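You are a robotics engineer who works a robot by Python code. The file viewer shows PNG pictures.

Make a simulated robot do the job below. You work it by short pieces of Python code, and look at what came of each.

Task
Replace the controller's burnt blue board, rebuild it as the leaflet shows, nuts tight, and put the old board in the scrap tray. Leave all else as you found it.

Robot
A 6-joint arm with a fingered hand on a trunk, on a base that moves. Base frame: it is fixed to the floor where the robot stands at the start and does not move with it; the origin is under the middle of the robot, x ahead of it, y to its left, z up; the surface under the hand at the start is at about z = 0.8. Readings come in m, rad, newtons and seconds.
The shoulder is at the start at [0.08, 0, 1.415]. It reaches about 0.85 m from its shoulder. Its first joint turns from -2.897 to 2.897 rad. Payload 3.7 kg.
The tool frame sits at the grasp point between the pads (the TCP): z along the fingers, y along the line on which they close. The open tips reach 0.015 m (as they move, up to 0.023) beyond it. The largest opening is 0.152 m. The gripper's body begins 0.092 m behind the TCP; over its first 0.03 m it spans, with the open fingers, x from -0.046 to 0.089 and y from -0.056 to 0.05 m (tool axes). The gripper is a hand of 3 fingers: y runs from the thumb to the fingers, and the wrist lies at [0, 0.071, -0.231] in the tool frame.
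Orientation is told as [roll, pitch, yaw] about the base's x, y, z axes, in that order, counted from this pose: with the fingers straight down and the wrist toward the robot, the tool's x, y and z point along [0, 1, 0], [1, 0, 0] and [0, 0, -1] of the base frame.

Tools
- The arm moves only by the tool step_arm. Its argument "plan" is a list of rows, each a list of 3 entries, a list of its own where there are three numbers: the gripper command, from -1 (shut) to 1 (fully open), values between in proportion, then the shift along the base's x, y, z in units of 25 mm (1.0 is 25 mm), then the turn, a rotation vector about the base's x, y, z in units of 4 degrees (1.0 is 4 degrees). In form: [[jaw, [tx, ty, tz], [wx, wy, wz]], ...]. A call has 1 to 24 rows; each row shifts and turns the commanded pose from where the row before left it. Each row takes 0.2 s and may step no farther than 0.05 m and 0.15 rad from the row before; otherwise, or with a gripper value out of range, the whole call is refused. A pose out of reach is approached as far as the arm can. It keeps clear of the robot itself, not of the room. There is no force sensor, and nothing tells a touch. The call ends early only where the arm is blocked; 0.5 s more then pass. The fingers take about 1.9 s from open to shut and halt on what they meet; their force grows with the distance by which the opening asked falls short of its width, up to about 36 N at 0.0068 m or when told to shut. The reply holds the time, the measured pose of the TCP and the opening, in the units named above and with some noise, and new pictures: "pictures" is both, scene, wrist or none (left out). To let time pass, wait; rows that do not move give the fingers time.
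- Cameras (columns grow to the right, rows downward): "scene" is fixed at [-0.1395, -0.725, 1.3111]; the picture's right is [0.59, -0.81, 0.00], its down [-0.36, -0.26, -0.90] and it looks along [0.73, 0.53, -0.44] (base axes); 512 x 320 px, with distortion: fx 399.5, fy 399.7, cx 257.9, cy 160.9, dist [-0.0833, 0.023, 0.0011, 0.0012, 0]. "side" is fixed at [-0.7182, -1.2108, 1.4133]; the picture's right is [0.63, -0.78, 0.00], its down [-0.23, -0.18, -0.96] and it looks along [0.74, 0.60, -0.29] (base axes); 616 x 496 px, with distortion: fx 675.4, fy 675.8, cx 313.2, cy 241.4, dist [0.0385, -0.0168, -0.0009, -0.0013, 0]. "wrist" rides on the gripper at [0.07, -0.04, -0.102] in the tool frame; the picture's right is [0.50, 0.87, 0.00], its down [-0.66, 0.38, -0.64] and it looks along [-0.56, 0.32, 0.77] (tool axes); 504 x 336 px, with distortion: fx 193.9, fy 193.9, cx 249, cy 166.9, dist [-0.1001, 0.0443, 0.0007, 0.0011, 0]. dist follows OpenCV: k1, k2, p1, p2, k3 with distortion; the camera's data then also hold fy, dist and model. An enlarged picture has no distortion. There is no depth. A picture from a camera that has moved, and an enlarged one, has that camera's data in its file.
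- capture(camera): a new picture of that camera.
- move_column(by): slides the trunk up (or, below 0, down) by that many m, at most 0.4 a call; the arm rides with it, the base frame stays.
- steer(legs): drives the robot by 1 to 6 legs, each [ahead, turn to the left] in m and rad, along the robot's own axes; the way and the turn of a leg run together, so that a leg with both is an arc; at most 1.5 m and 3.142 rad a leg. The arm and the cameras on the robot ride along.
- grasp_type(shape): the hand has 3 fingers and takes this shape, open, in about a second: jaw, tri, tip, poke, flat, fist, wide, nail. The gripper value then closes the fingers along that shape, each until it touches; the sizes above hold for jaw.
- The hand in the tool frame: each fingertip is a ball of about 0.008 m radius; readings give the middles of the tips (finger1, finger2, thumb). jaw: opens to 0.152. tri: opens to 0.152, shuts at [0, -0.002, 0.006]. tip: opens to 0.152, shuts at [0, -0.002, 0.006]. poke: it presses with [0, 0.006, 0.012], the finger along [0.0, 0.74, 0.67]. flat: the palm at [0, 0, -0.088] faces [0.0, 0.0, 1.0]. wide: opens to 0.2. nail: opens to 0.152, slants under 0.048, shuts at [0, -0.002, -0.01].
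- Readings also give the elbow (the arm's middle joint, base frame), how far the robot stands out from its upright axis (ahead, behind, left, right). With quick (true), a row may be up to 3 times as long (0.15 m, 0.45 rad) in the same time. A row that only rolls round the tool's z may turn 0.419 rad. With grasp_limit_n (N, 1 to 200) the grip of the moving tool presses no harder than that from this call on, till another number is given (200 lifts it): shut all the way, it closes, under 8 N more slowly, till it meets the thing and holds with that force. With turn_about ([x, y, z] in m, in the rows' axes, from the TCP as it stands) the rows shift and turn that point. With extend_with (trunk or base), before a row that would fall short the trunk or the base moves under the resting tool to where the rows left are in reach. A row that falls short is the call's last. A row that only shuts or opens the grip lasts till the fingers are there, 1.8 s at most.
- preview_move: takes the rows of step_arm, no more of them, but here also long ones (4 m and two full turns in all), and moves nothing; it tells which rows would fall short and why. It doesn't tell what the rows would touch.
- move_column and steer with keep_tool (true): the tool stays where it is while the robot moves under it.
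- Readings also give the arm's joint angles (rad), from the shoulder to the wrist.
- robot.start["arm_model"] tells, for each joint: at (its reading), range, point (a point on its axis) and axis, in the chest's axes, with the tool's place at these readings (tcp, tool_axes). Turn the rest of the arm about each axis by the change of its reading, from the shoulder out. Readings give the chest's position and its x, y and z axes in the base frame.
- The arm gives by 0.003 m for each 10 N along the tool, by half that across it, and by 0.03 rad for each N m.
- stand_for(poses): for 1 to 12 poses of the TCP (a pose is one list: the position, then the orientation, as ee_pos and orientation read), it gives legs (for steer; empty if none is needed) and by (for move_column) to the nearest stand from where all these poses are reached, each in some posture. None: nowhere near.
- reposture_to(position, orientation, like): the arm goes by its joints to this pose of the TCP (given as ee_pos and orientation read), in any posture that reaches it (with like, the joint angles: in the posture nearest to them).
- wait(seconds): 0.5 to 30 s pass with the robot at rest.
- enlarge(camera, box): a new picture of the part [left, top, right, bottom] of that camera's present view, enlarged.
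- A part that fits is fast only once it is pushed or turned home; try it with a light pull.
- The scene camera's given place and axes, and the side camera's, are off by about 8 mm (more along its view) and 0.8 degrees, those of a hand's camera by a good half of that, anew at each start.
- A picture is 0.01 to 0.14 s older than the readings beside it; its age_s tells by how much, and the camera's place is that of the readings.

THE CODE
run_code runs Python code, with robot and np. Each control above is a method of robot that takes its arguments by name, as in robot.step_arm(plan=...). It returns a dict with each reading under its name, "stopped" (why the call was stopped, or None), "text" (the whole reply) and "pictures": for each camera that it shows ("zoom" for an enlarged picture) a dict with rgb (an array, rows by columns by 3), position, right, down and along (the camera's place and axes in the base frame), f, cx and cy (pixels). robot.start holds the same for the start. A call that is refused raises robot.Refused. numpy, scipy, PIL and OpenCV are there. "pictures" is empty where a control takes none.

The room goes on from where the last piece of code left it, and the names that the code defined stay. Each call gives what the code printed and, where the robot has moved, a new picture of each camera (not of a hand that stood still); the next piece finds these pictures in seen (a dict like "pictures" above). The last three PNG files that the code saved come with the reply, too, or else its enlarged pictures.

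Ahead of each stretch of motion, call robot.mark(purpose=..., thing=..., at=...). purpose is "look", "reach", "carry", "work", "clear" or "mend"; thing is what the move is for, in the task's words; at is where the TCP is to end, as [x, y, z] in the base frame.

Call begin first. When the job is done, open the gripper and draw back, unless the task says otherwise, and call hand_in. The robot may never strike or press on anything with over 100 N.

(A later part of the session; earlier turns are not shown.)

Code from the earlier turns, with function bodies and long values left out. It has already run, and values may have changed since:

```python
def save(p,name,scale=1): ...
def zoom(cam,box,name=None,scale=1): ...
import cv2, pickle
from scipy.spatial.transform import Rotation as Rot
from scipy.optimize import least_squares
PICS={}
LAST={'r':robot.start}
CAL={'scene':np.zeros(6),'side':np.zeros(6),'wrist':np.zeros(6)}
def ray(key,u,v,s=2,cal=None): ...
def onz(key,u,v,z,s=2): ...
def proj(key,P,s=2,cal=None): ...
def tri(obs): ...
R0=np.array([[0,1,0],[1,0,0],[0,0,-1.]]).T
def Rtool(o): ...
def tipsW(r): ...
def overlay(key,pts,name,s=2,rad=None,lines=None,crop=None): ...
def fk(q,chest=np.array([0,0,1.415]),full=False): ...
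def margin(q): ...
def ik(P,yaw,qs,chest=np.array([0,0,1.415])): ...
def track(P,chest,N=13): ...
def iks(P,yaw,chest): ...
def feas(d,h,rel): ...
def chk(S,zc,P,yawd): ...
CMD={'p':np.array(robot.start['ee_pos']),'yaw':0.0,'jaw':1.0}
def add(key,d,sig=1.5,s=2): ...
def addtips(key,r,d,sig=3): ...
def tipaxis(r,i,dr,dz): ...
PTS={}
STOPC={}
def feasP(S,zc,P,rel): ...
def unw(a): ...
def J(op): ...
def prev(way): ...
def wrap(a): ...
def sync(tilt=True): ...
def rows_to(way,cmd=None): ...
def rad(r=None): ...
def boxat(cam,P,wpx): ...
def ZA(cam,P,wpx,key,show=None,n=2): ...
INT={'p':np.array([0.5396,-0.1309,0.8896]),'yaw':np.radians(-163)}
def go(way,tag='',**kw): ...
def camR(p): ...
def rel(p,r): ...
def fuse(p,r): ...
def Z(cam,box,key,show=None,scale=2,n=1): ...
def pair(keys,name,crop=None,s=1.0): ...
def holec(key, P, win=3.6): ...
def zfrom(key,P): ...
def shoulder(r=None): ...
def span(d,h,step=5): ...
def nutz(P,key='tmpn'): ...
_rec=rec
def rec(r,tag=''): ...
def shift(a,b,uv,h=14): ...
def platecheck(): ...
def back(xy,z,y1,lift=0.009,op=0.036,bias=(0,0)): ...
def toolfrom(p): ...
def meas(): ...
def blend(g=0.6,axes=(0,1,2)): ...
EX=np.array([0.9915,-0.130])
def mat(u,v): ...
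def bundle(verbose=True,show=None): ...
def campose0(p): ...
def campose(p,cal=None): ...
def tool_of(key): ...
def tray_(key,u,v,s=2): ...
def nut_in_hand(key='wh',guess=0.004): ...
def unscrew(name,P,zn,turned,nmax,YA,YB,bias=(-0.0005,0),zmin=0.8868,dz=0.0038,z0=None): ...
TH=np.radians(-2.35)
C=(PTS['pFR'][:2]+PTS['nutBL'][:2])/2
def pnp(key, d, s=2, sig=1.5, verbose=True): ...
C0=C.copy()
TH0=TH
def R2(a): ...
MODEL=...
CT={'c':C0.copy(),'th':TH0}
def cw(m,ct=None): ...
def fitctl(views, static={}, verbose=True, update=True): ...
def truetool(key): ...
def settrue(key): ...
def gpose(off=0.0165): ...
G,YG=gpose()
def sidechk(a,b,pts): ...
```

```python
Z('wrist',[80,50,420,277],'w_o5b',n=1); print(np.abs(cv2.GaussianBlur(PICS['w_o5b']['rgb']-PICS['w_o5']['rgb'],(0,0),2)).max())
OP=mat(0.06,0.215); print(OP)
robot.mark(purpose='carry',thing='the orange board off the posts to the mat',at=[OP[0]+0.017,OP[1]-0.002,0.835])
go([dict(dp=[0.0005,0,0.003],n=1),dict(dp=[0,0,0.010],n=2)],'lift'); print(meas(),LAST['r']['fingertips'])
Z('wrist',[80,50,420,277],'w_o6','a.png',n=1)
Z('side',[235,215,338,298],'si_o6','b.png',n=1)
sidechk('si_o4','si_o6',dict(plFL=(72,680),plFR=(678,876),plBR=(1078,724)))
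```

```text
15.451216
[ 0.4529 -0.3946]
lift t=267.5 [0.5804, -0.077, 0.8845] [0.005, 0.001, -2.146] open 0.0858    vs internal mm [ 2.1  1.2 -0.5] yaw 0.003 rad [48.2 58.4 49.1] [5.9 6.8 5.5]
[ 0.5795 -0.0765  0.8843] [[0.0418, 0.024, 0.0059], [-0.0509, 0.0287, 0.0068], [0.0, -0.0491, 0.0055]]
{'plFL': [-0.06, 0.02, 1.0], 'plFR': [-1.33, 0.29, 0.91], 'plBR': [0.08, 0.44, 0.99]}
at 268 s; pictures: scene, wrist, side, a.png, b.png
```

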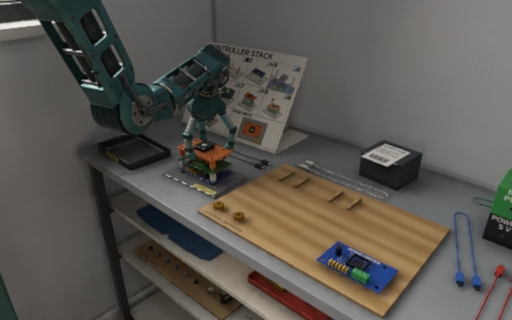

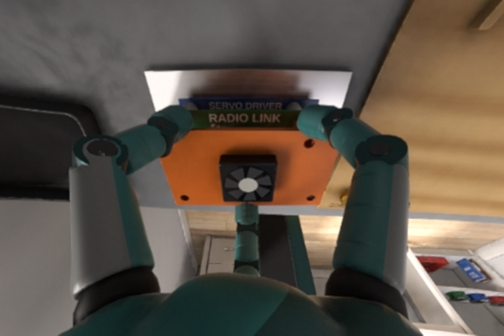

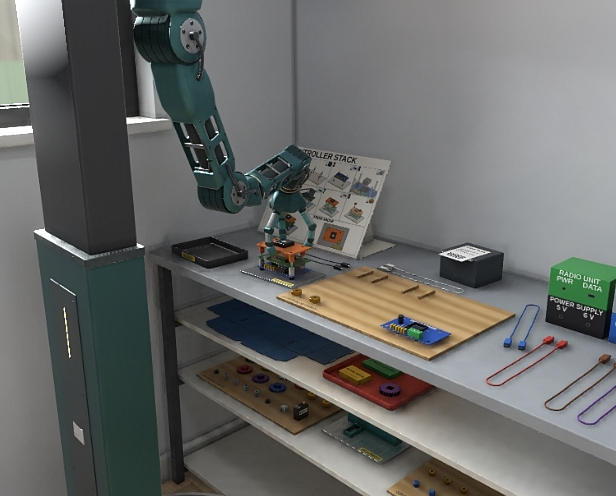

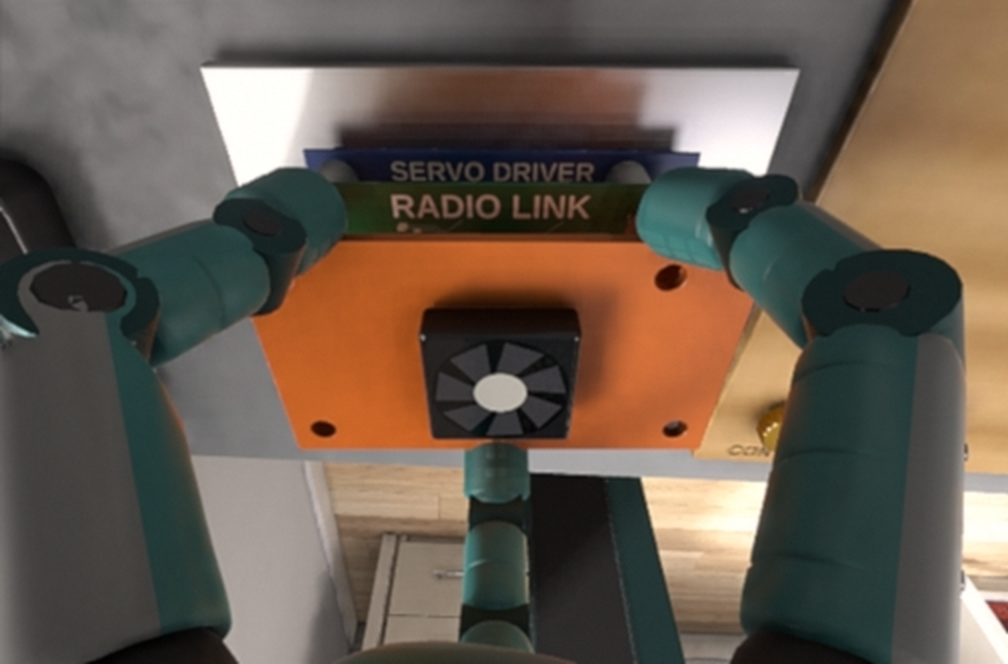

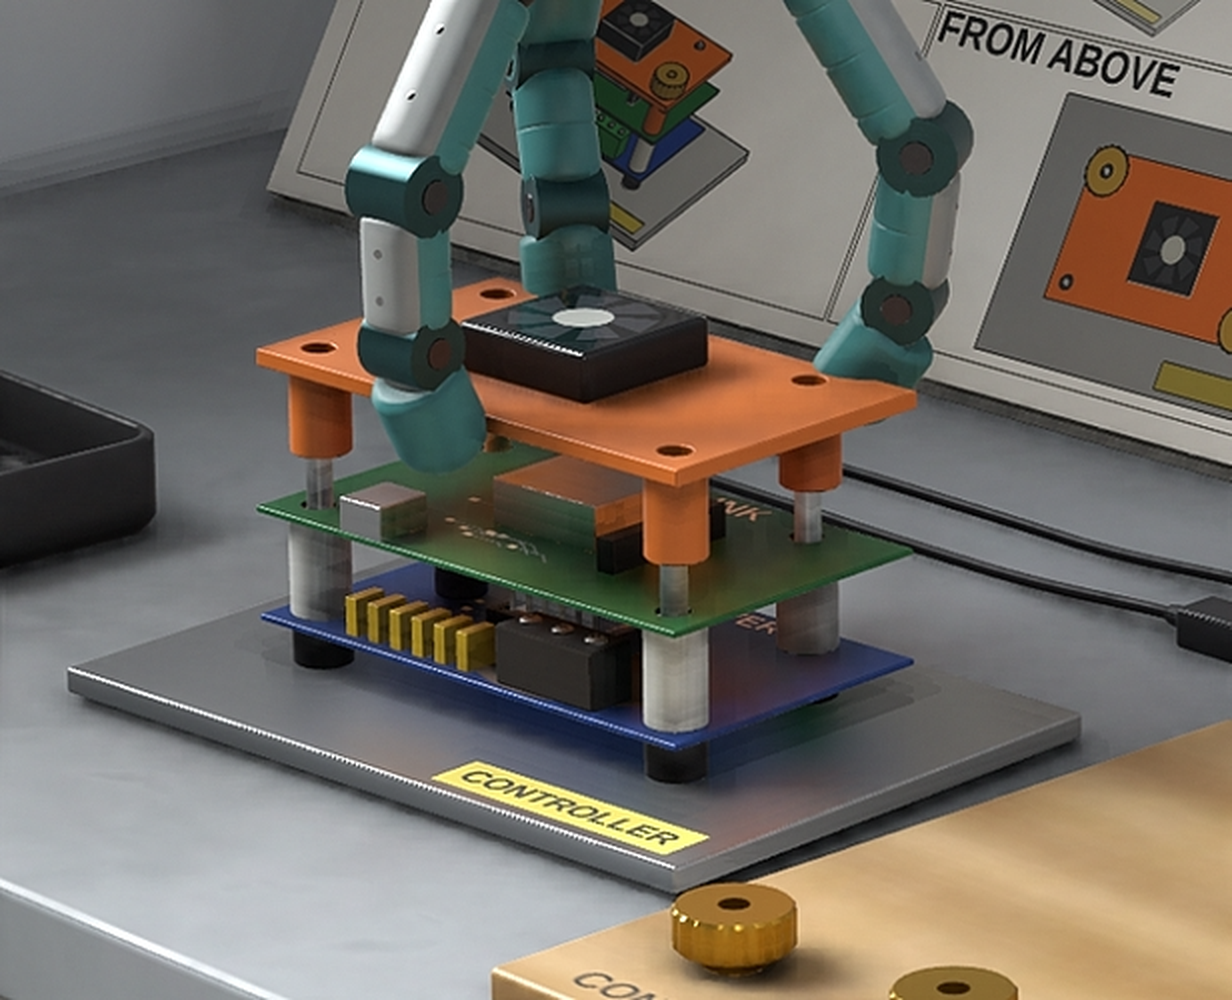

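```python
go([dict(dp=[0,0,0.034],n=5)],'lift'); print(meas(),LAST['r']['fingertips'])
Z('wrist',[80,50,420,277],'w_o7','a.png',n=1)
Z('side',[235,215,338,298],'si_o7',n=1); save(PICS['si_o7'],'b.png',1.5)
sidechk('w_o5','w_o7',dict(hFL=(322,429),hFR=(675,429),hBR=(670,278),fan=(500,392)))
```

```text
lift t=269.0 [0.5791, -0.0771, 0.9182] [0.005, 0.001, -2.146] open 0.0858    vs internal mm [ 0.8  1.1 -0.8] yaw 0.003 rad [48.2 58.4 49.1] [5.9 6.8 5.5]
[ 0.5785 -0.0776  0.9186] [[0.0418, 0.024, 0.0059], [-0.0509, 0.0287, 0.0068], [0.0, -0.0491, 0.0055]]
{'hFL': [-0.8, 1.37, 0.76], 'hFR': [-5.02, 1.36, 0.44], 'hBR': [-3.18, 5.68, 0.49], 'fan': [0.06, -0.26, 0.99]}
at 269 s; pictures: scene, wrist, side, a.png, b.png
```

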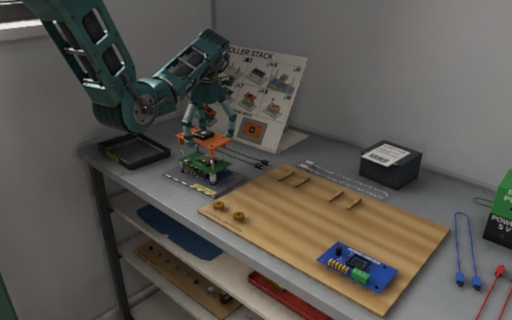

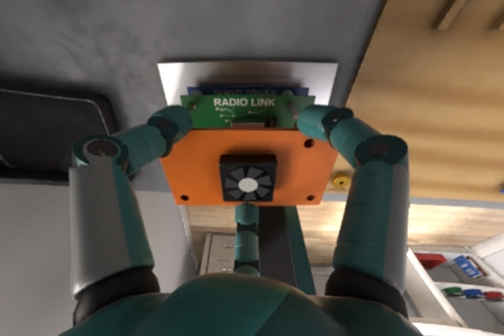

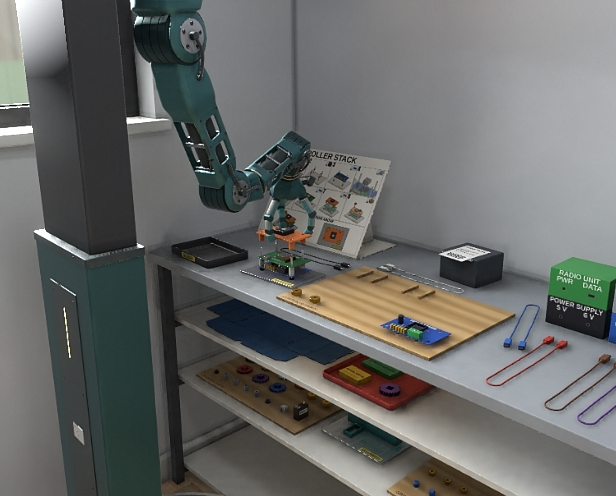

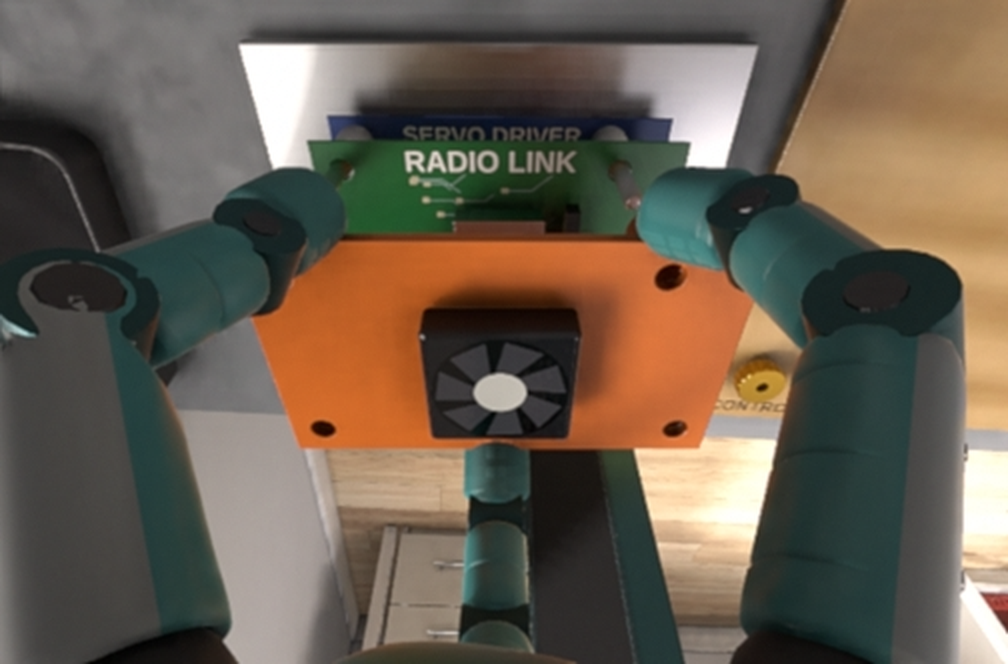

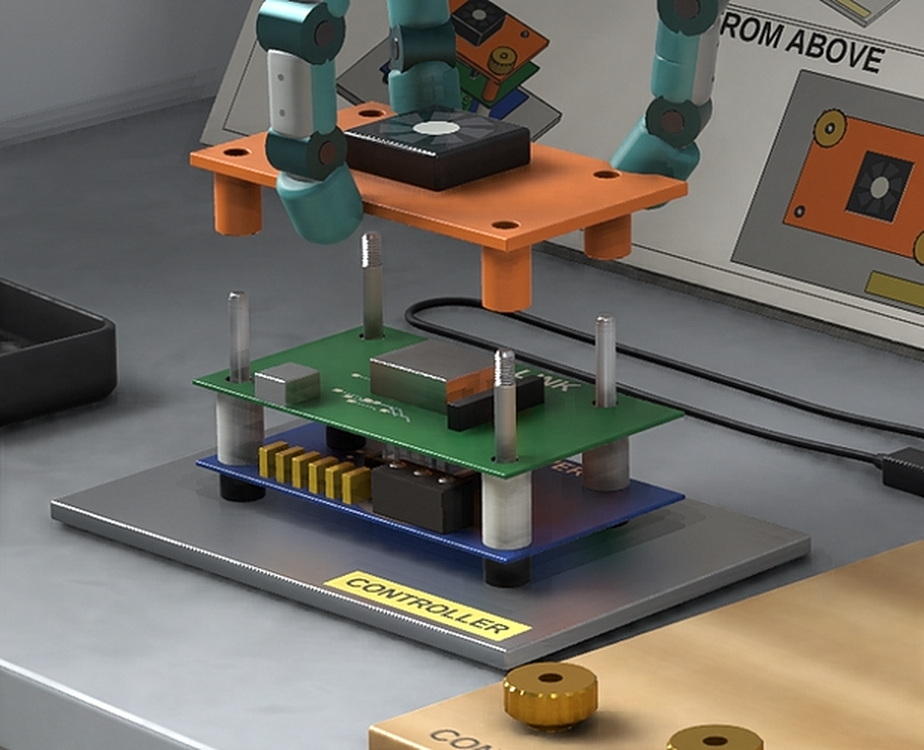

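```python
BM=dict(hFL=(-.0278,.055,0),hFR=(-.0278,-.055,0),hBL=(.0278,.055,0),hBR=(.0278,-.042,0),cFL=(-.0375,.065,0),cFR=(-.0375,-.065,0),cBL=(.0375,.065,0),cBR=(.0375,-.065,0),fan=(0,0,.012))
RB0=(Rtool([0,0,-np.radians(120)])).T   # board axes in the tool frame when gripped square
def inhand(key,d,s=2,verbose=True,tiltsig=0.05):
    p=PICS[key]; o,R=tool_of(key); X=np.array([BM[n] if isinstance(n,str) else n for n in d]); uv=np.array(list(d.values()),float)
    def e(x):
        Y=(RB0@(x[:3]+X@cv2.Rodrigues(x[3:])[0].T).T).T; q=(Y-o)@R
        return (q[:,:2]/q[:,2:]*p['f']+[p['cx'],p['cy']]+.5)*s-.5-uv
    r=least_squares(lambda x:np.r_[e(x).ravel(),x[3:5]/tiltsig],[-0.017,0,-0.003,0,0,0],x_scale=1e-3)
    if verbose: print('board in hand (board axes, from TCP) mm',np.round(r.x[:3]*1000,2),'rot deg',np.round(np.degrees(r.x[3:]),2),'rms %.1f'%np.sqrt((e(r.x)**2).mean()),'sd',np.round(np.sqrt(np.diag(np.linalg.inv(r.jac.T@r.jac)))*[1e3,1e3,1e3,57,57,57],2))
    return r.x
IH=inhand('w_o7',dict(hFL=(322,428),hFR=(675,428),hBR=(670,277),cFL=(299,448),cFR=(699,447),fan=(500,391)))
blend(0.7)
YM=np.radians(-7.5-120); GO=OP+0.017*EX
way=[dict(p=[0.56,-0.16,0.922],yaw=np.radians(-125),n=4,ease=False),dict(p=[0.50,-0.31,0.895],yaw=YM,n=5),dict(p=[GO[0],GO[1],0.862],n=4),dict(z=0.840,n=3)]
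prev(way)
```

```text
board in hand (board axes, from TCP) mm [-16.46  -0.77  -3.15] rot deg [ 0.41  0.62 -0.42] rms 0.4 sd [0.32 0.17 0.37 0.23 0.43 0.21]
16 every row is in reach
fingertips at the last pose, as now bent (base frame): [[0.489, -0.441, 0.833], [0.413, -0.389, 0.833], [0.501, -0.358, 0.833]]
at 269 s; pictures: scene, wrist, side
```

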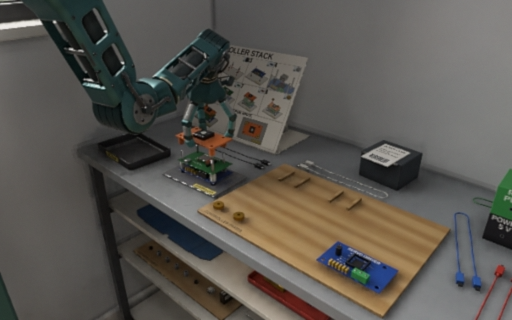

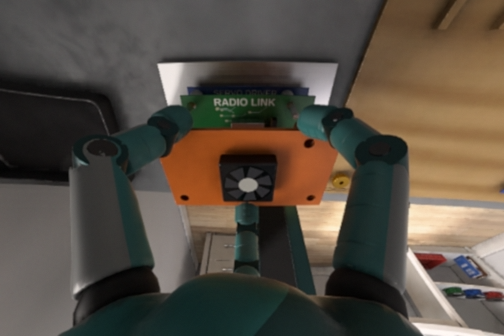

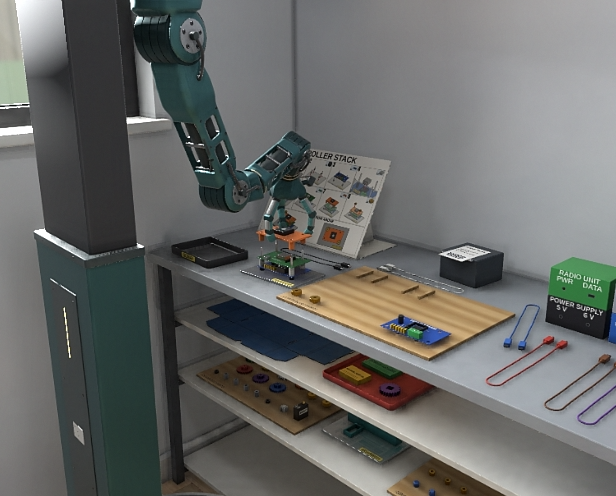

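```python
go(way,'carry'); print(meas()); blend(0.7)
go([dict(z=0.8345,n=3)],'down'); print(meas())
Z('wrist',[80,50,420,277],'w_o8',n=1); sidechk('w_o7','w_o8',dict(hFL=(322,429),hFR=(675,429),hBR=(670,278),fan=(500,392)))
ZA('side',np.r_[OP,0.83],110,'si_o8',n=1); save(PICS['si_o8'],'b.png',1.5)
```

```text
carry t=272.6 [0.4698, -0.3961, 0.8406] [-0.002, 0.0, -2.226] open 0.0862    vs internal mm [0.  0.7 0.6] yaw -0.001 rad [48.2 58.4 49.1] [5.9 6.8 5.5]
[ 0.4695 -0.3957  0.8398]
down t=273.5 [0.4711, -0.3958, 0.8345] [-0.002, 0.0, -2.226] open 0.0862    vs internal mm [1.5 0.3 0. ] yaw -0.000 rad [48.2 58.4 49.1] [5.9 6.8 5.5]
[ 0.4698 -0.396   0.8346]
{'hFL': [-0.25, -0.01, 0.98], 'hFR': [-0.29, 0.65, 0.9], 'hBR': [0.18, 0.89, 0.99], 'fan': [-0.33, 0.71, 0.99]}
at 273 s; pictures: scene, wrist, side, b.png
```

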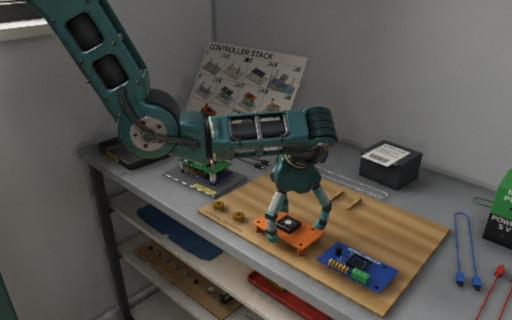

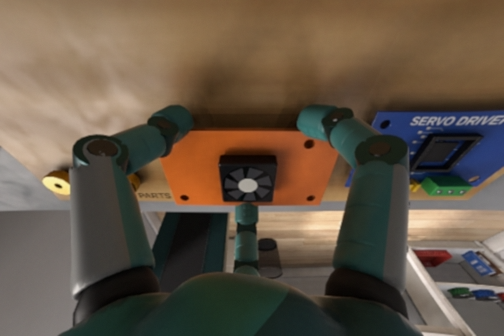

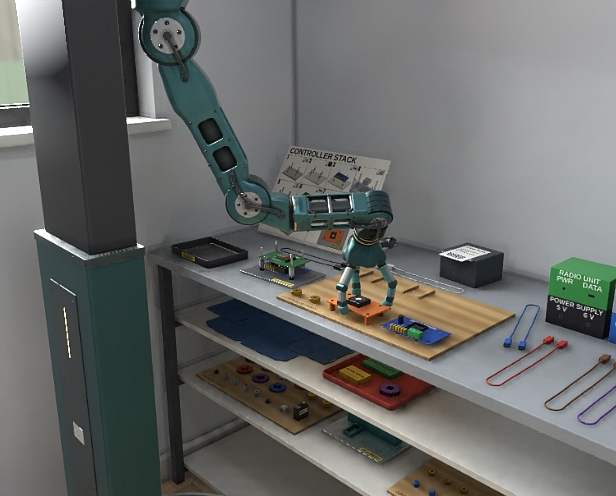

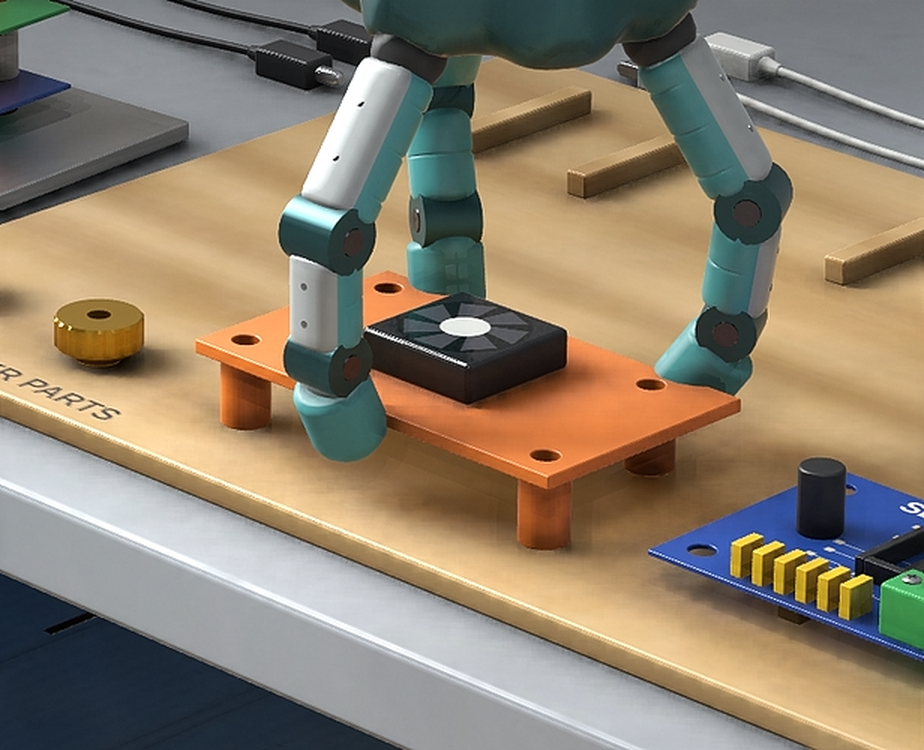

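```python
print([onz('sc_rest',*uv,0.8079) for uv in [(183,256),(288,196),(297,305),(400,243),(543,410),(644,340),(680,469),(777,391)]])
print([onz('si_mat',*uv,0.8079) for uv in [(601,352),(708,318),(700,386),(807,349),(910,457),(1018,416),(1023,495),(1131,452)]])
S=shoulder()
def chk2(zc,P,yawd): return chk(S,zc,P,yawd)
for zc in(1.24,1.27,1.30,1.33):
    print(zc,[n+':'+chk2(zc,P,y) for n,P,y in [('hi',(0.578,-0.078,0.905),-123),('lo',(0.578,-0.078,0.825),-123),('r1',(0.685,-0.292,0.822),-127.5),('r2',(0.663,-0.443,0.822),-137),('r2hi',(0.663,-0.443,0.87),-137),('sp',(0.535,-0.13,0.90),-123),('spm',(0.51,-0.215,0.87),-123),('new',(0.456,-0.553,0.822),-127.5)]])
```

```text
[array([ 0.6412, -0.2612,  0.8079]), array([ 0.7021, -0.2691,  0.8079]), array([ 0.6343, -0.3116,  0.8079]), array([ 0.694 , -0.32  ,  0.8079]), array([ 0.6212, -0.4106,  0.8079]), array([ 0.6811, -0.4195,  0.8079]), array([ 0.6143, -0.4609,  0.8079]), array([ 0.6759, -0.4686,  0.8079])]
[array([ 0.6418, -0.2607,  0.8079]), array([ 0.6987, -0.2711,  0.8079]), array([ 0.6345, -0.3108,  0.8079]), array([ 0.6928, -0.3202,  0.8079]), array([ 0.6208, -0.41  ,  0.8079]), array([ 0.6802, -0.4193,  0.8079]), array([ 0.6141, -0.46  ,  0.8079]), array([ 0.6737, -0.4693,  0.8079])]
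1.24 ['hi:ok(rel-134 m0.09 e1.94)', 'lo:ok(rel-134 m0.32 e1.81)', 'r1:ok(rel-114 m0.42 e1.07)', 'r2:ok(rel-108 m0.52 e0.68)', 'r2hi:ok(rel-108 m0.39 e0.85)', 'sp:NO(rel-128 m-0.01 e2.12)', 'spm:NO(rel-115 m-0.05 e2.11)', 'new:NO(rel-75 m-0.04 e1.15)']
1.27 ['hi:ok(rel-134 m0.18 e1.90)', 'lo:ok(rel-134 m0.41 e1.75)', 'r1:ok(rel-114 m0.50 e0.98)', 'r2:ok(rel-108 m0.44 e0.47)', 'r2hi:ok(rel-108 m0.47 e0.75)', 'sp:ok(rel-128 m0.07 e2.08)', 'spm:NO(rel-115 m0.03 e2.06)', 'new:ok(rel-75 m0.04 e1.06)']
1.3 ['hi:ok(rel-134 m0.26 e1.85)', 'lo:ok(rel-134 m0.50 e1.67)', 'r1:ok(rel-114 m0.60 e0.86)', 'r2:NO(rel-108 m0.20 e0.24)', 'r2hi:ok(rel-108 m0.57 e0.61)', 'sp:ok(rel-128 m0.16 e2.02)', 'spm:ok(rel-115 m0.11 e1.99)', 'new:ok(rel-75 m0.13 e0.95)']
1.33 ['hi:ok(rel-134 m0.35 e1.79)', 'lo:ok(rel-134 m0.59 e1.58)', 'r1:ok(rel-114 m0.65 e0.69)', 'r2:NO(rel-108 m0.20 e0.24)', 'r2hi:ok(rel-108 m0.20 e0.24)', 'sp:ok(rel-128 m0.25 e1.96)', 'spm:ok(rel-115 m0.19 e1.92)', 'new:ok(rel-75 m0.23 e0.81)']
at 273 s; pictures: none, as the robot has not moved
```

```python
PARK={'orange':dict(p=meas().copy(),yaw=CMD['yaw'])}
robot.mark(purpose='clear',thing='the orange board',at=[GO[0],GO[1],0.88])
go([dict(jaw=J(0.124),n=1)],'open')
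Z('wrist',[80,50,420,277],'w_o9',n=1)
G,YG=gpose()
robot.mark(purpose='reach',thing='the green board',at=[G[0],G[1],0.850])
way=[dict(dp=[0,0,0.02],n=1),dict(dp=[0.002,0.01,0.025],n=1),dict(p=[0.52,-0.27,0.905],n=3),dict(p=[G[0],G[1],0.905],yaw=YG,n=6,ease=True)]
prev(way); go(way,'above green')
r=robot.move_column(by=-0.124,keep_tool=True); _rec(r,'col'); print(meas())
Z('wrist',[100,40,400,240],'w_g0','a.png',n=2)
Z('side',[235,222,338,305],'si_g0','b.png',n=2)
```

```text
open t=275.0 [0.4709, -0.396, 0.8342] [-0.001, 0.0, -2.229] open 0.1245    vs internal mm [ 1.3  0.1 -0.3] yaw -0.003 rad [70.2 71.1 70.2] [6.5 5.8 6.3]
11 every row is in reach
fingertips at the last pose, as now bent (base frame): [[0.611, -0.141, 0.898], [0.507, -0.075, 0.898], [0.617, -0.02, 0.898]]
above green t=277.6 [0.578, -0.0776, 0.9057] [0.0, 0.003, -2.156] open 0.1247    vs internal mm [0.2 0.6 0.7] yaw -0.007 rad [70.2 70.3 70.8] [6.5 7.4 5.8]
col t=280.0 pos [ 0.578  -0.0778  0.9057] ori [ 0.     0.005 -2.156] err mm [0.2 0.4 0.7] dyaw -0.007 open 0.1247 stopped None
   q [-0.248, 0.415, 0.0, 1.89, 0.548, -1.789, 2.501] chest [0.0723, -0.1541, 1.284] tips [[0.0609, 0.035, 0.0065], [-0.0608, 0.0352, 0.0074], [-0.0001, -0.0708, 0.0058]]
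[ 0.5778 -0.0773  0.9056]
at 280 s; pictures: scene, wrist, side, a.png, b.png
```

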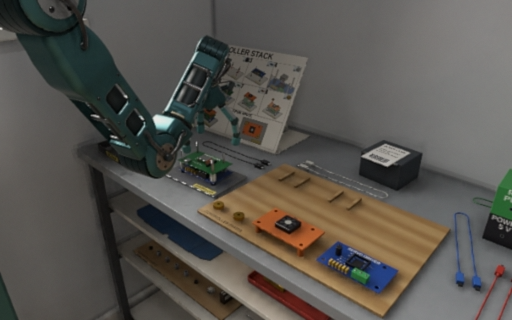

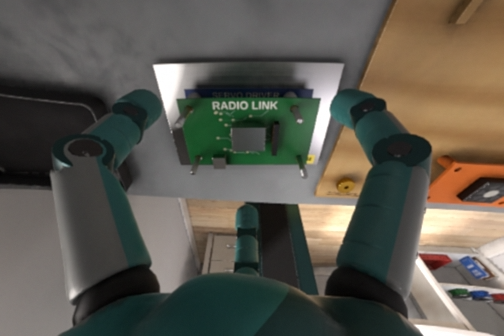

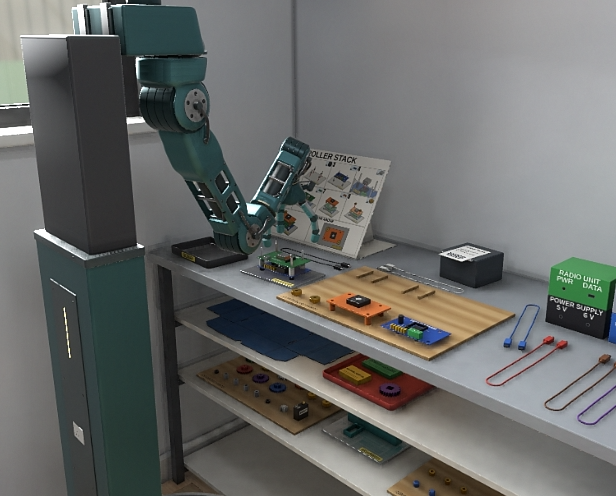

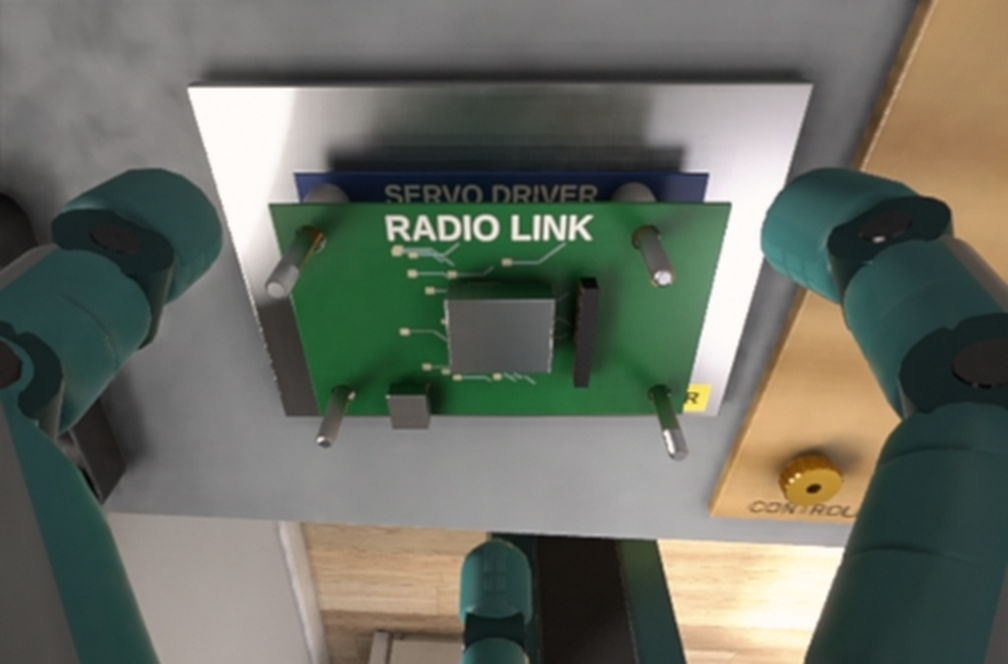

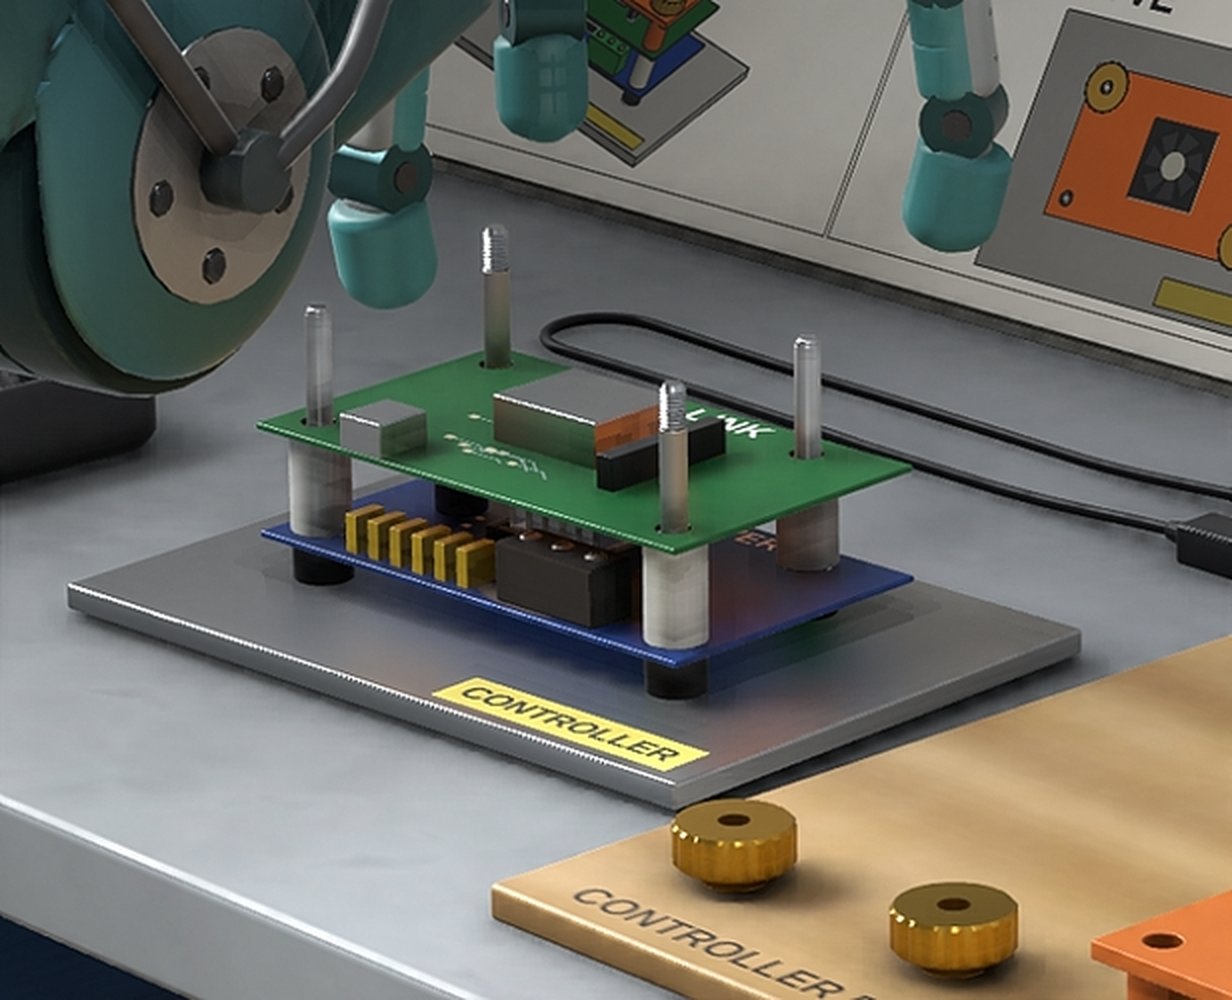

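```python
fitctl({'si_g0':dict(plFL=(68,586),plFR=(675,785),plBR=(1081,633),pFR=(671,382),pBL=(493,228),pBR=(806,337),pFL=(315,307),lab1=(708,753)),
        'w_g0':dict(plBL=(188,86),plBR=(812,84),plFL=(286,416),plFR=(718,416),pBL=(277,288),pBR=(664,279),pFL=(324,441),pFR=(679,453))},static={'w_g0':dict(matFL=(711,515))})
print(truetool('w_g0')); settrue('w_g0'); G,YG=gpose(0.0165)
go([dict(p=[G[0],G[1],0.875],yaw=YG,n=3),dict(z=0.8505,n=3),dict(n=1)],'down'); print(meas())
Z('wrist',[80,50,420,277],'w_g1','a.png',n=1)
```

```text
si_g0 [[-1.0, -0.2], [0.3, -1.1], [-1.3, -2.0], [1.4, 0.3], [1.1, -1.0], [0.6, 0.8], [0.6, 1.1], [-0.6, 0.3]]
w_g0 [[0.1, 2.0], [3.5, 4.7], [0.4, -0.8], [-1.1, -1.9], [-0.9, 1.2], [-0.6, -2.1], [-0.5, -0.9], [-0.3, 0.2], [1.3, -0.0]]
centre [ 0.5614 -0.0771] th deg -3.25 moved mm [0.1 0.2]
(array([ 0.5768, -0.0775,  0.9058]), array([-0.0012,  0.0028, -2.1552]))
down t=281.7 [0.5782, -0.0796, 0.8488] [-0.001, 0.003, -2.149] open 0.1247    vs internal mm [ 0.3 -1.6 -1.7] yaw 0.002 rad [70.2 70.3 70.8] [6.5 7.4 5.8]
[ 0.5777 -0.079   0.8485]
at 282 s; pictures: scene, wrist, side, a.png
```

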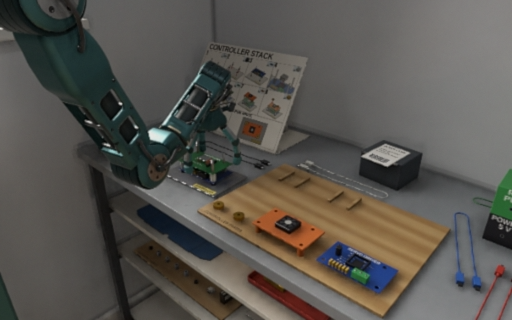

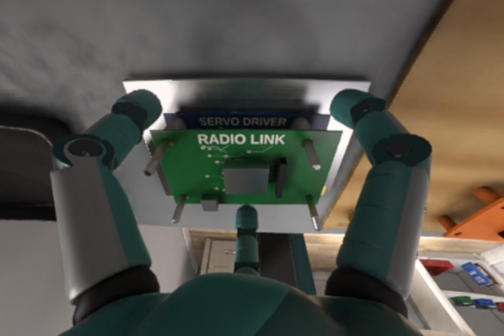

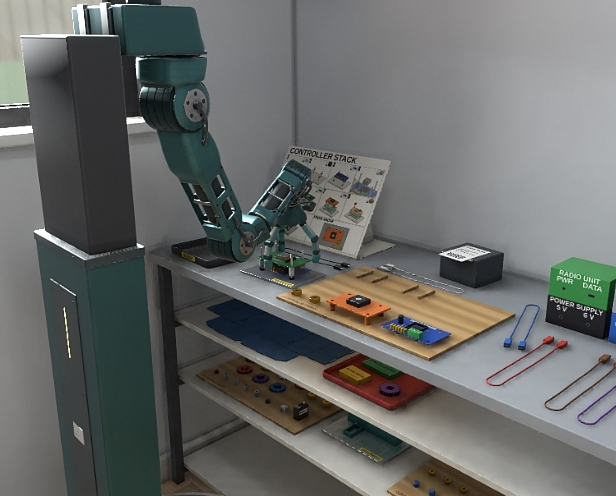

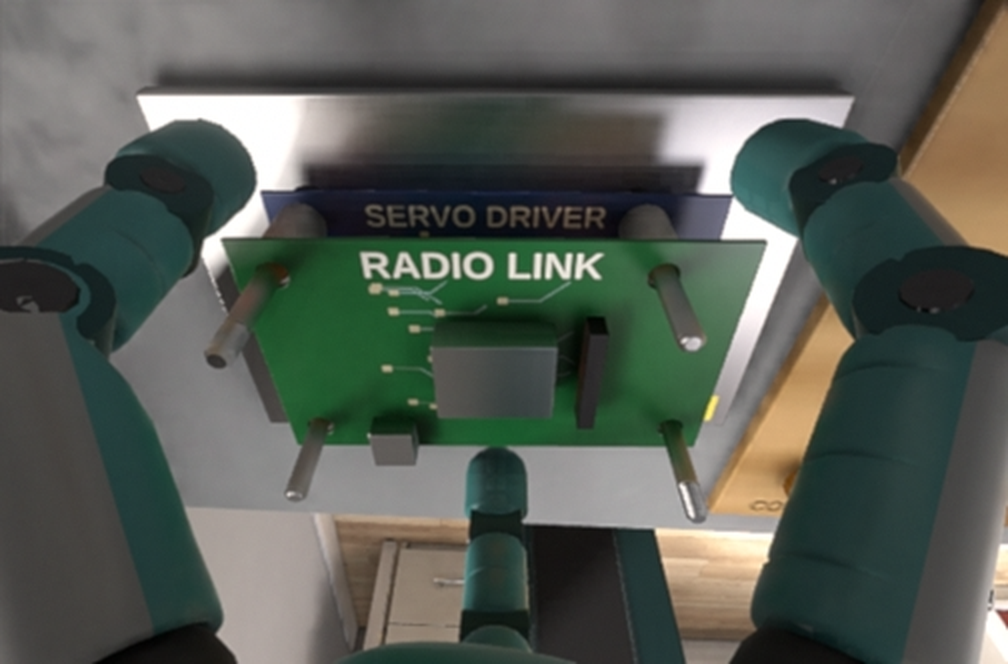

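```python
print(LAST['r']['elbow'])
x=inhand('w_g1',dict(cBL=(222,239),cBR=(766,240),cFL=(299,444),cFR=(694,446)),tiltsig=0.005)
```

```text
[0.2992, -0.1577, 0.9706]
board in hand (board axes, from TCP) mm [-17.27   0.52  -5.25] rot deg [-0.17  0.45 -0.07] rms 0.7 sd [0.19 0.17 0.24 0.22 0.2  0.17]
at 282 s; pictures: none, as the robot has not moved
```

```python
go([dict(jaw=J(0.098),n=1),dict(n=2)],'close',grasp_limit_n=4); print(meas(),LAST['r']['fingertips'])
Z('wrist',[80,50,420,277],'w_g2','a.png',n=1)
Z('side',[235,222,338,305],'si_g2',n=1); save(PICS['si_g2'],'b.png',1.5)
sidechk('si_g0','si_g2',dict(plFL=(72,596),plFR=(675,793),plBR=(1078,641)))
```

```text
close t=283.3 [0.5779, -0.0795, 0.8488] [-0.001, 0.005, -2.148] open 0.0981    vs internal mm [-0.  -1.5 -1.7] yaw 0.003 rad [51.4 58.5 59. ] [5.9 6.7 6.4]
[ 0.5774 -0.0789  0.8484] [[0.0445, 0.0257, 0.0059], [-0.0502, 0.03, 0.0067], [0.0008, -0.059, 0.0064]]
{'plFL': [-0.06, 0.03, 1.0], 'plFR': [-0.01, -0.0, 0.98], 'plBR': [0.06, -0.03, 0.98]}
at 283 s; pictures: scene, wrist, side, a.png, b.png
```

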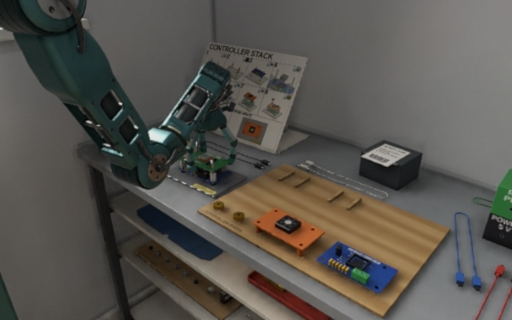

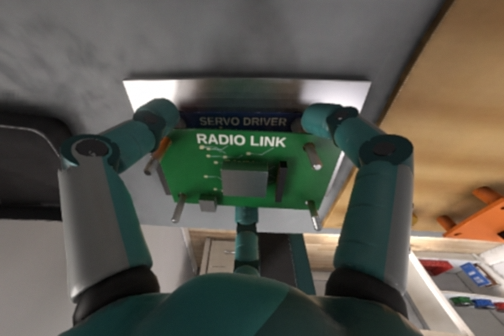

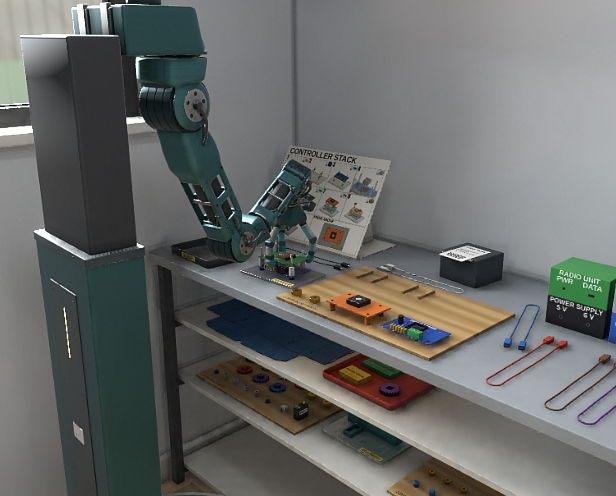

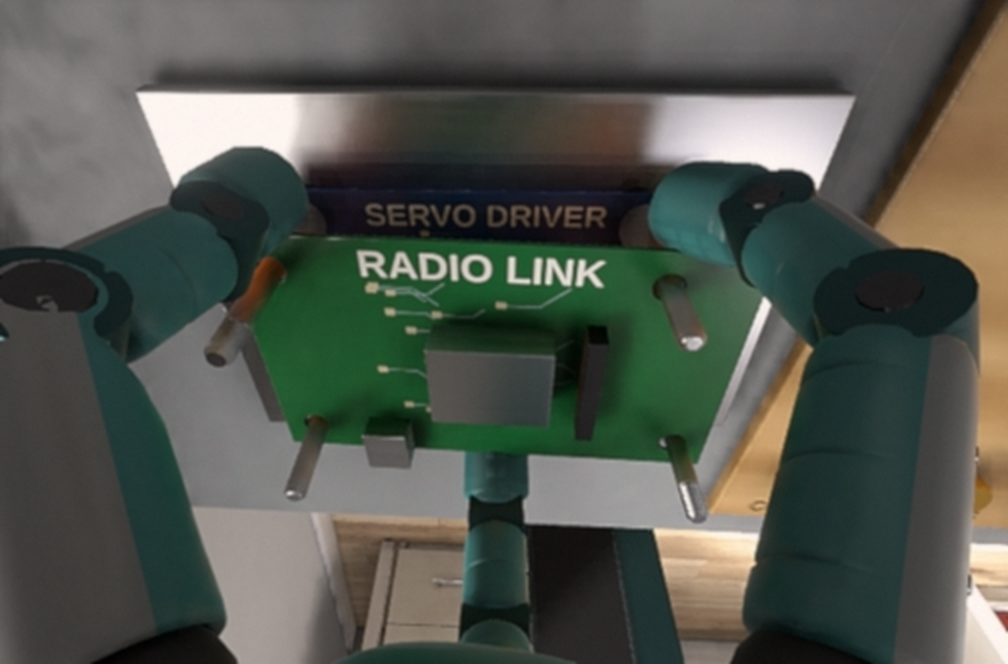

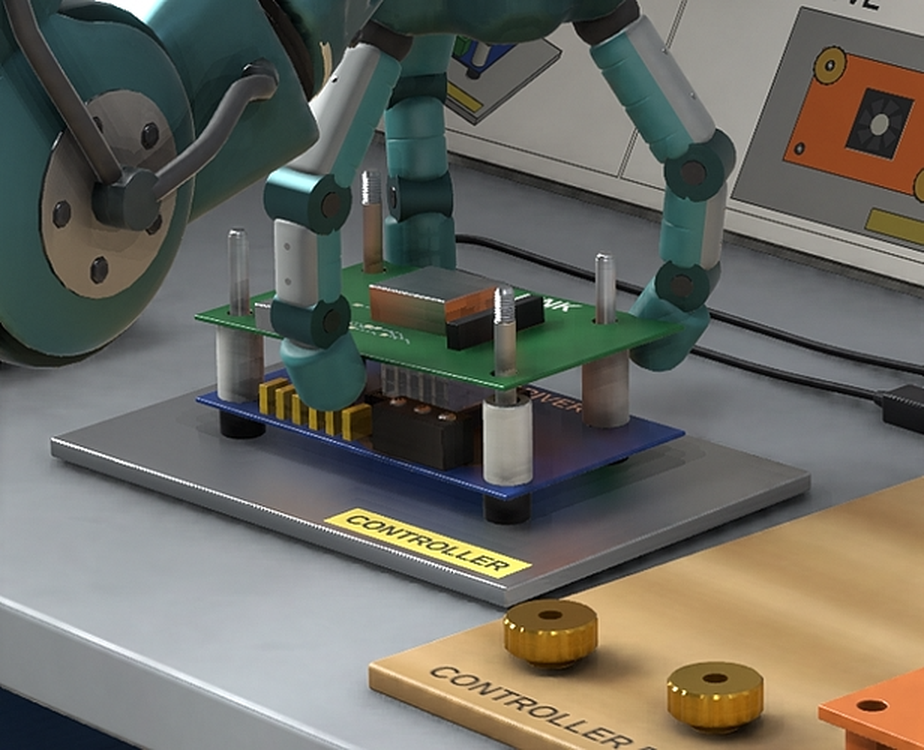

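```python
def gpose3(): return cw([0,-0.020,0])[:2],CT['th']-np.radians(150)
G,YG=gpose3()
CMD['p']=np.r_[cw([0.0173,-0.0005,0])[:2],0.84995]; INT['p']=CMD['p'].copy()
robot.mark(purpose='mend',thing='regrip the green board on three sides',at=[G[0],G[1],0.851])
way=[dict(jaw=1.0,n=1),dict(p=[G[0],G[1],0.851],yaw=YG,n=5,ease=True),dict(jaw=J(0.108),n=1)]
prev(way); go(way,'turn'); print(meas())
Z('wrist',[80,20,420,247],'w_g3','a.png',n=2)
Z('side',[235,222,338,305],'si_g3',n=1); save(PICS['si_g3'],'b.png',1.5)
sidechk('si_g0','si_g3',dict(plFL=(72,596),plFR=(675,793),plBR=(1078,641),gFR=(673,548)))
```

```text
7 every row is in reach
fingertips at the last pose, as now bent (base frame): [[0.557, -0.148, 0.844], [0.511, -0.065, 0.844], [0.613, -0.07, 0.844]]
turn t=287.2 [0.5603, -0.0967, 0.8504] [0.001, 0.0, -2.673] open 0.1073    vs internal mm [ 0.   0.4 -0.6] yaw 0.002 rad [61.6 61.5 63.2] [6.  7.  5.8]
[ 0.5596 -0.0968  0.8506]
{'plFL': [0.01, -0.0, 1.0], 'plFR': [0.02, -0.04, 1.0], 'plBR': [-0.0, 0.0, 1.0], 'gFR': [0.63, -0.77, 0.94]}
at 287 s; pictures: scene, wrist, side, a.png, b.png
```

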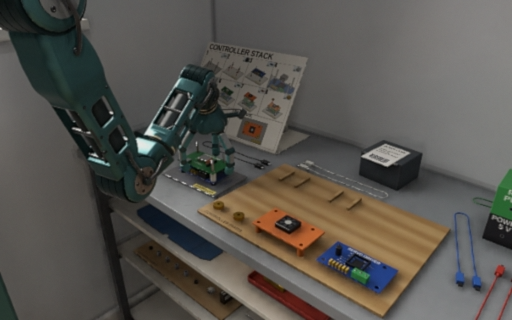

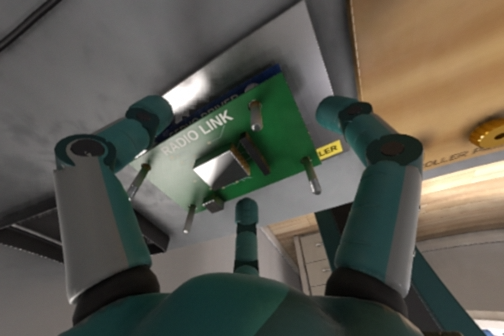

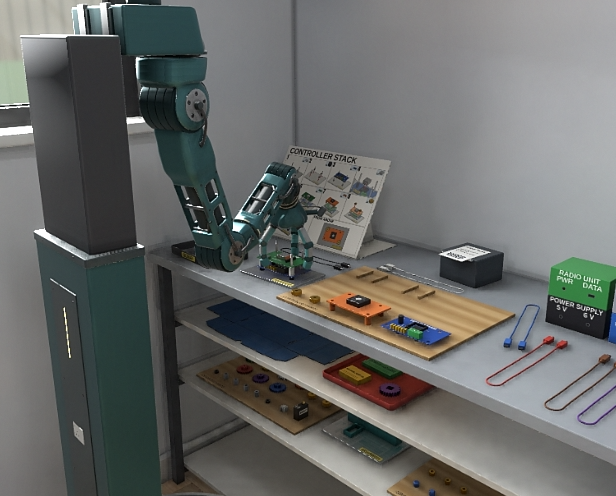

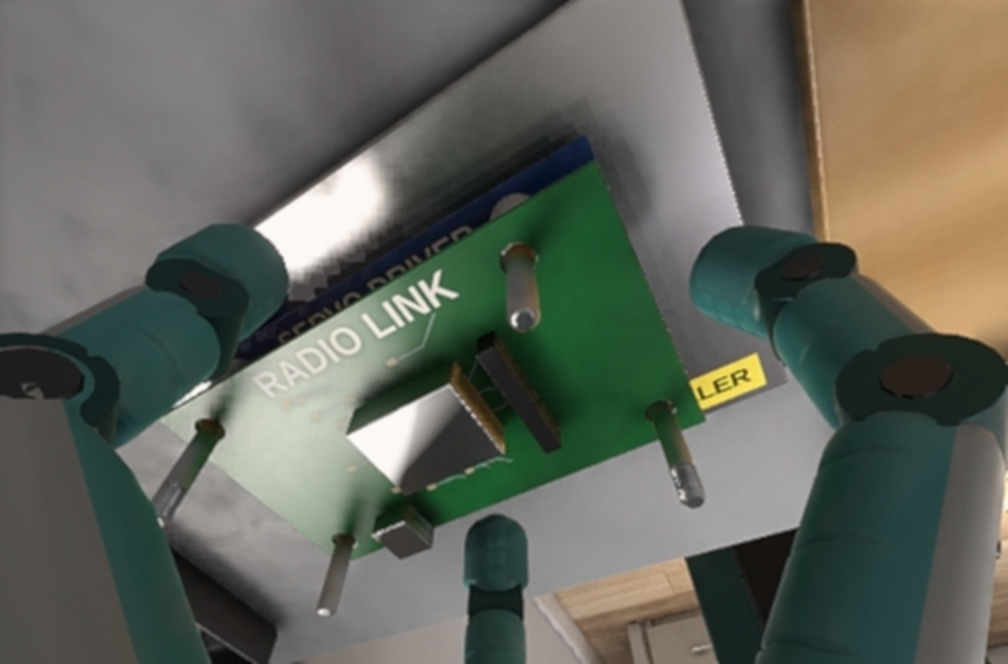

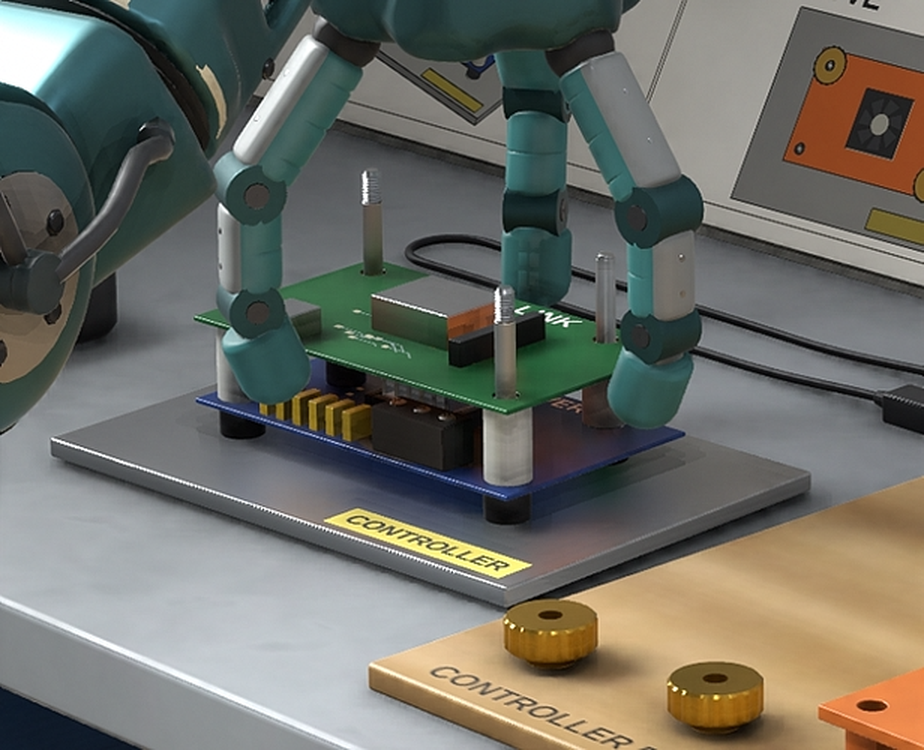

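```python
RB120=RB0.copy(); RB150=(Rtool([0,0,-np.radians(150)])).T; RB0=RB150
x=inhand('w_g3',dict(cBR=(596,160),cFR=(704,420),cBL=(160,420),cFL=(333,563)),tiltsig=0.005)
go([dict(jaw=J(0.082),n=1),dict(n=2)],'close',grasp_limit_n=5); print(meas(),LAST['r']['fingertips'])
Z('wrist',[80,20,420,247],'w_g4','a.png',n=1)
Z('side',[235,222,338,305],'si_g4',n=1); save(PICS['si_g4'],'b.png',1.5)
sidechk('si_g3','si_g4',dict(plFL=(72,596),plFR=(675,793),plBR=(1078,641),gFR=(673,548),gFL=(262,424)))
```

```text
board in hand (board axes, from TCP) mm [ 1.58 19.95 -6.54] rot deg [ 0.33  0.37 -0.44] rms 2.6 sd [0.17 0.14 0.29 0.21 0.22 0.12]
close t=288.4 [0.5603, -0.0973, 0.8503] [0.001, 0.0, -2.673] open 0.0848    vs internal mm [ 0.  -0.2 -0.7] yaw 0.002 rad [49.8 49.4 51. ] [6.7 5.4 5.8]
[ 0.5599 -0.0967  0.8503] [[0.043, 0.0252, 0.0067], [-0.043, 0.0244, 0.0054], [-0.0001, -0.051, 0.0058]]
{'plFL': [-0.01, 0.0, 1.0], 'plFR': [-0.0, -0.04, 1.0], 'plBR': [-0.01, 0.02, 1.0], 'gFR': [-0.02, -0.51, 0.9], 'gFL': [-1.81, -0.94, 0.91]}
at 289 s; pictures: scene, wrist, side, a.png, b.png
```

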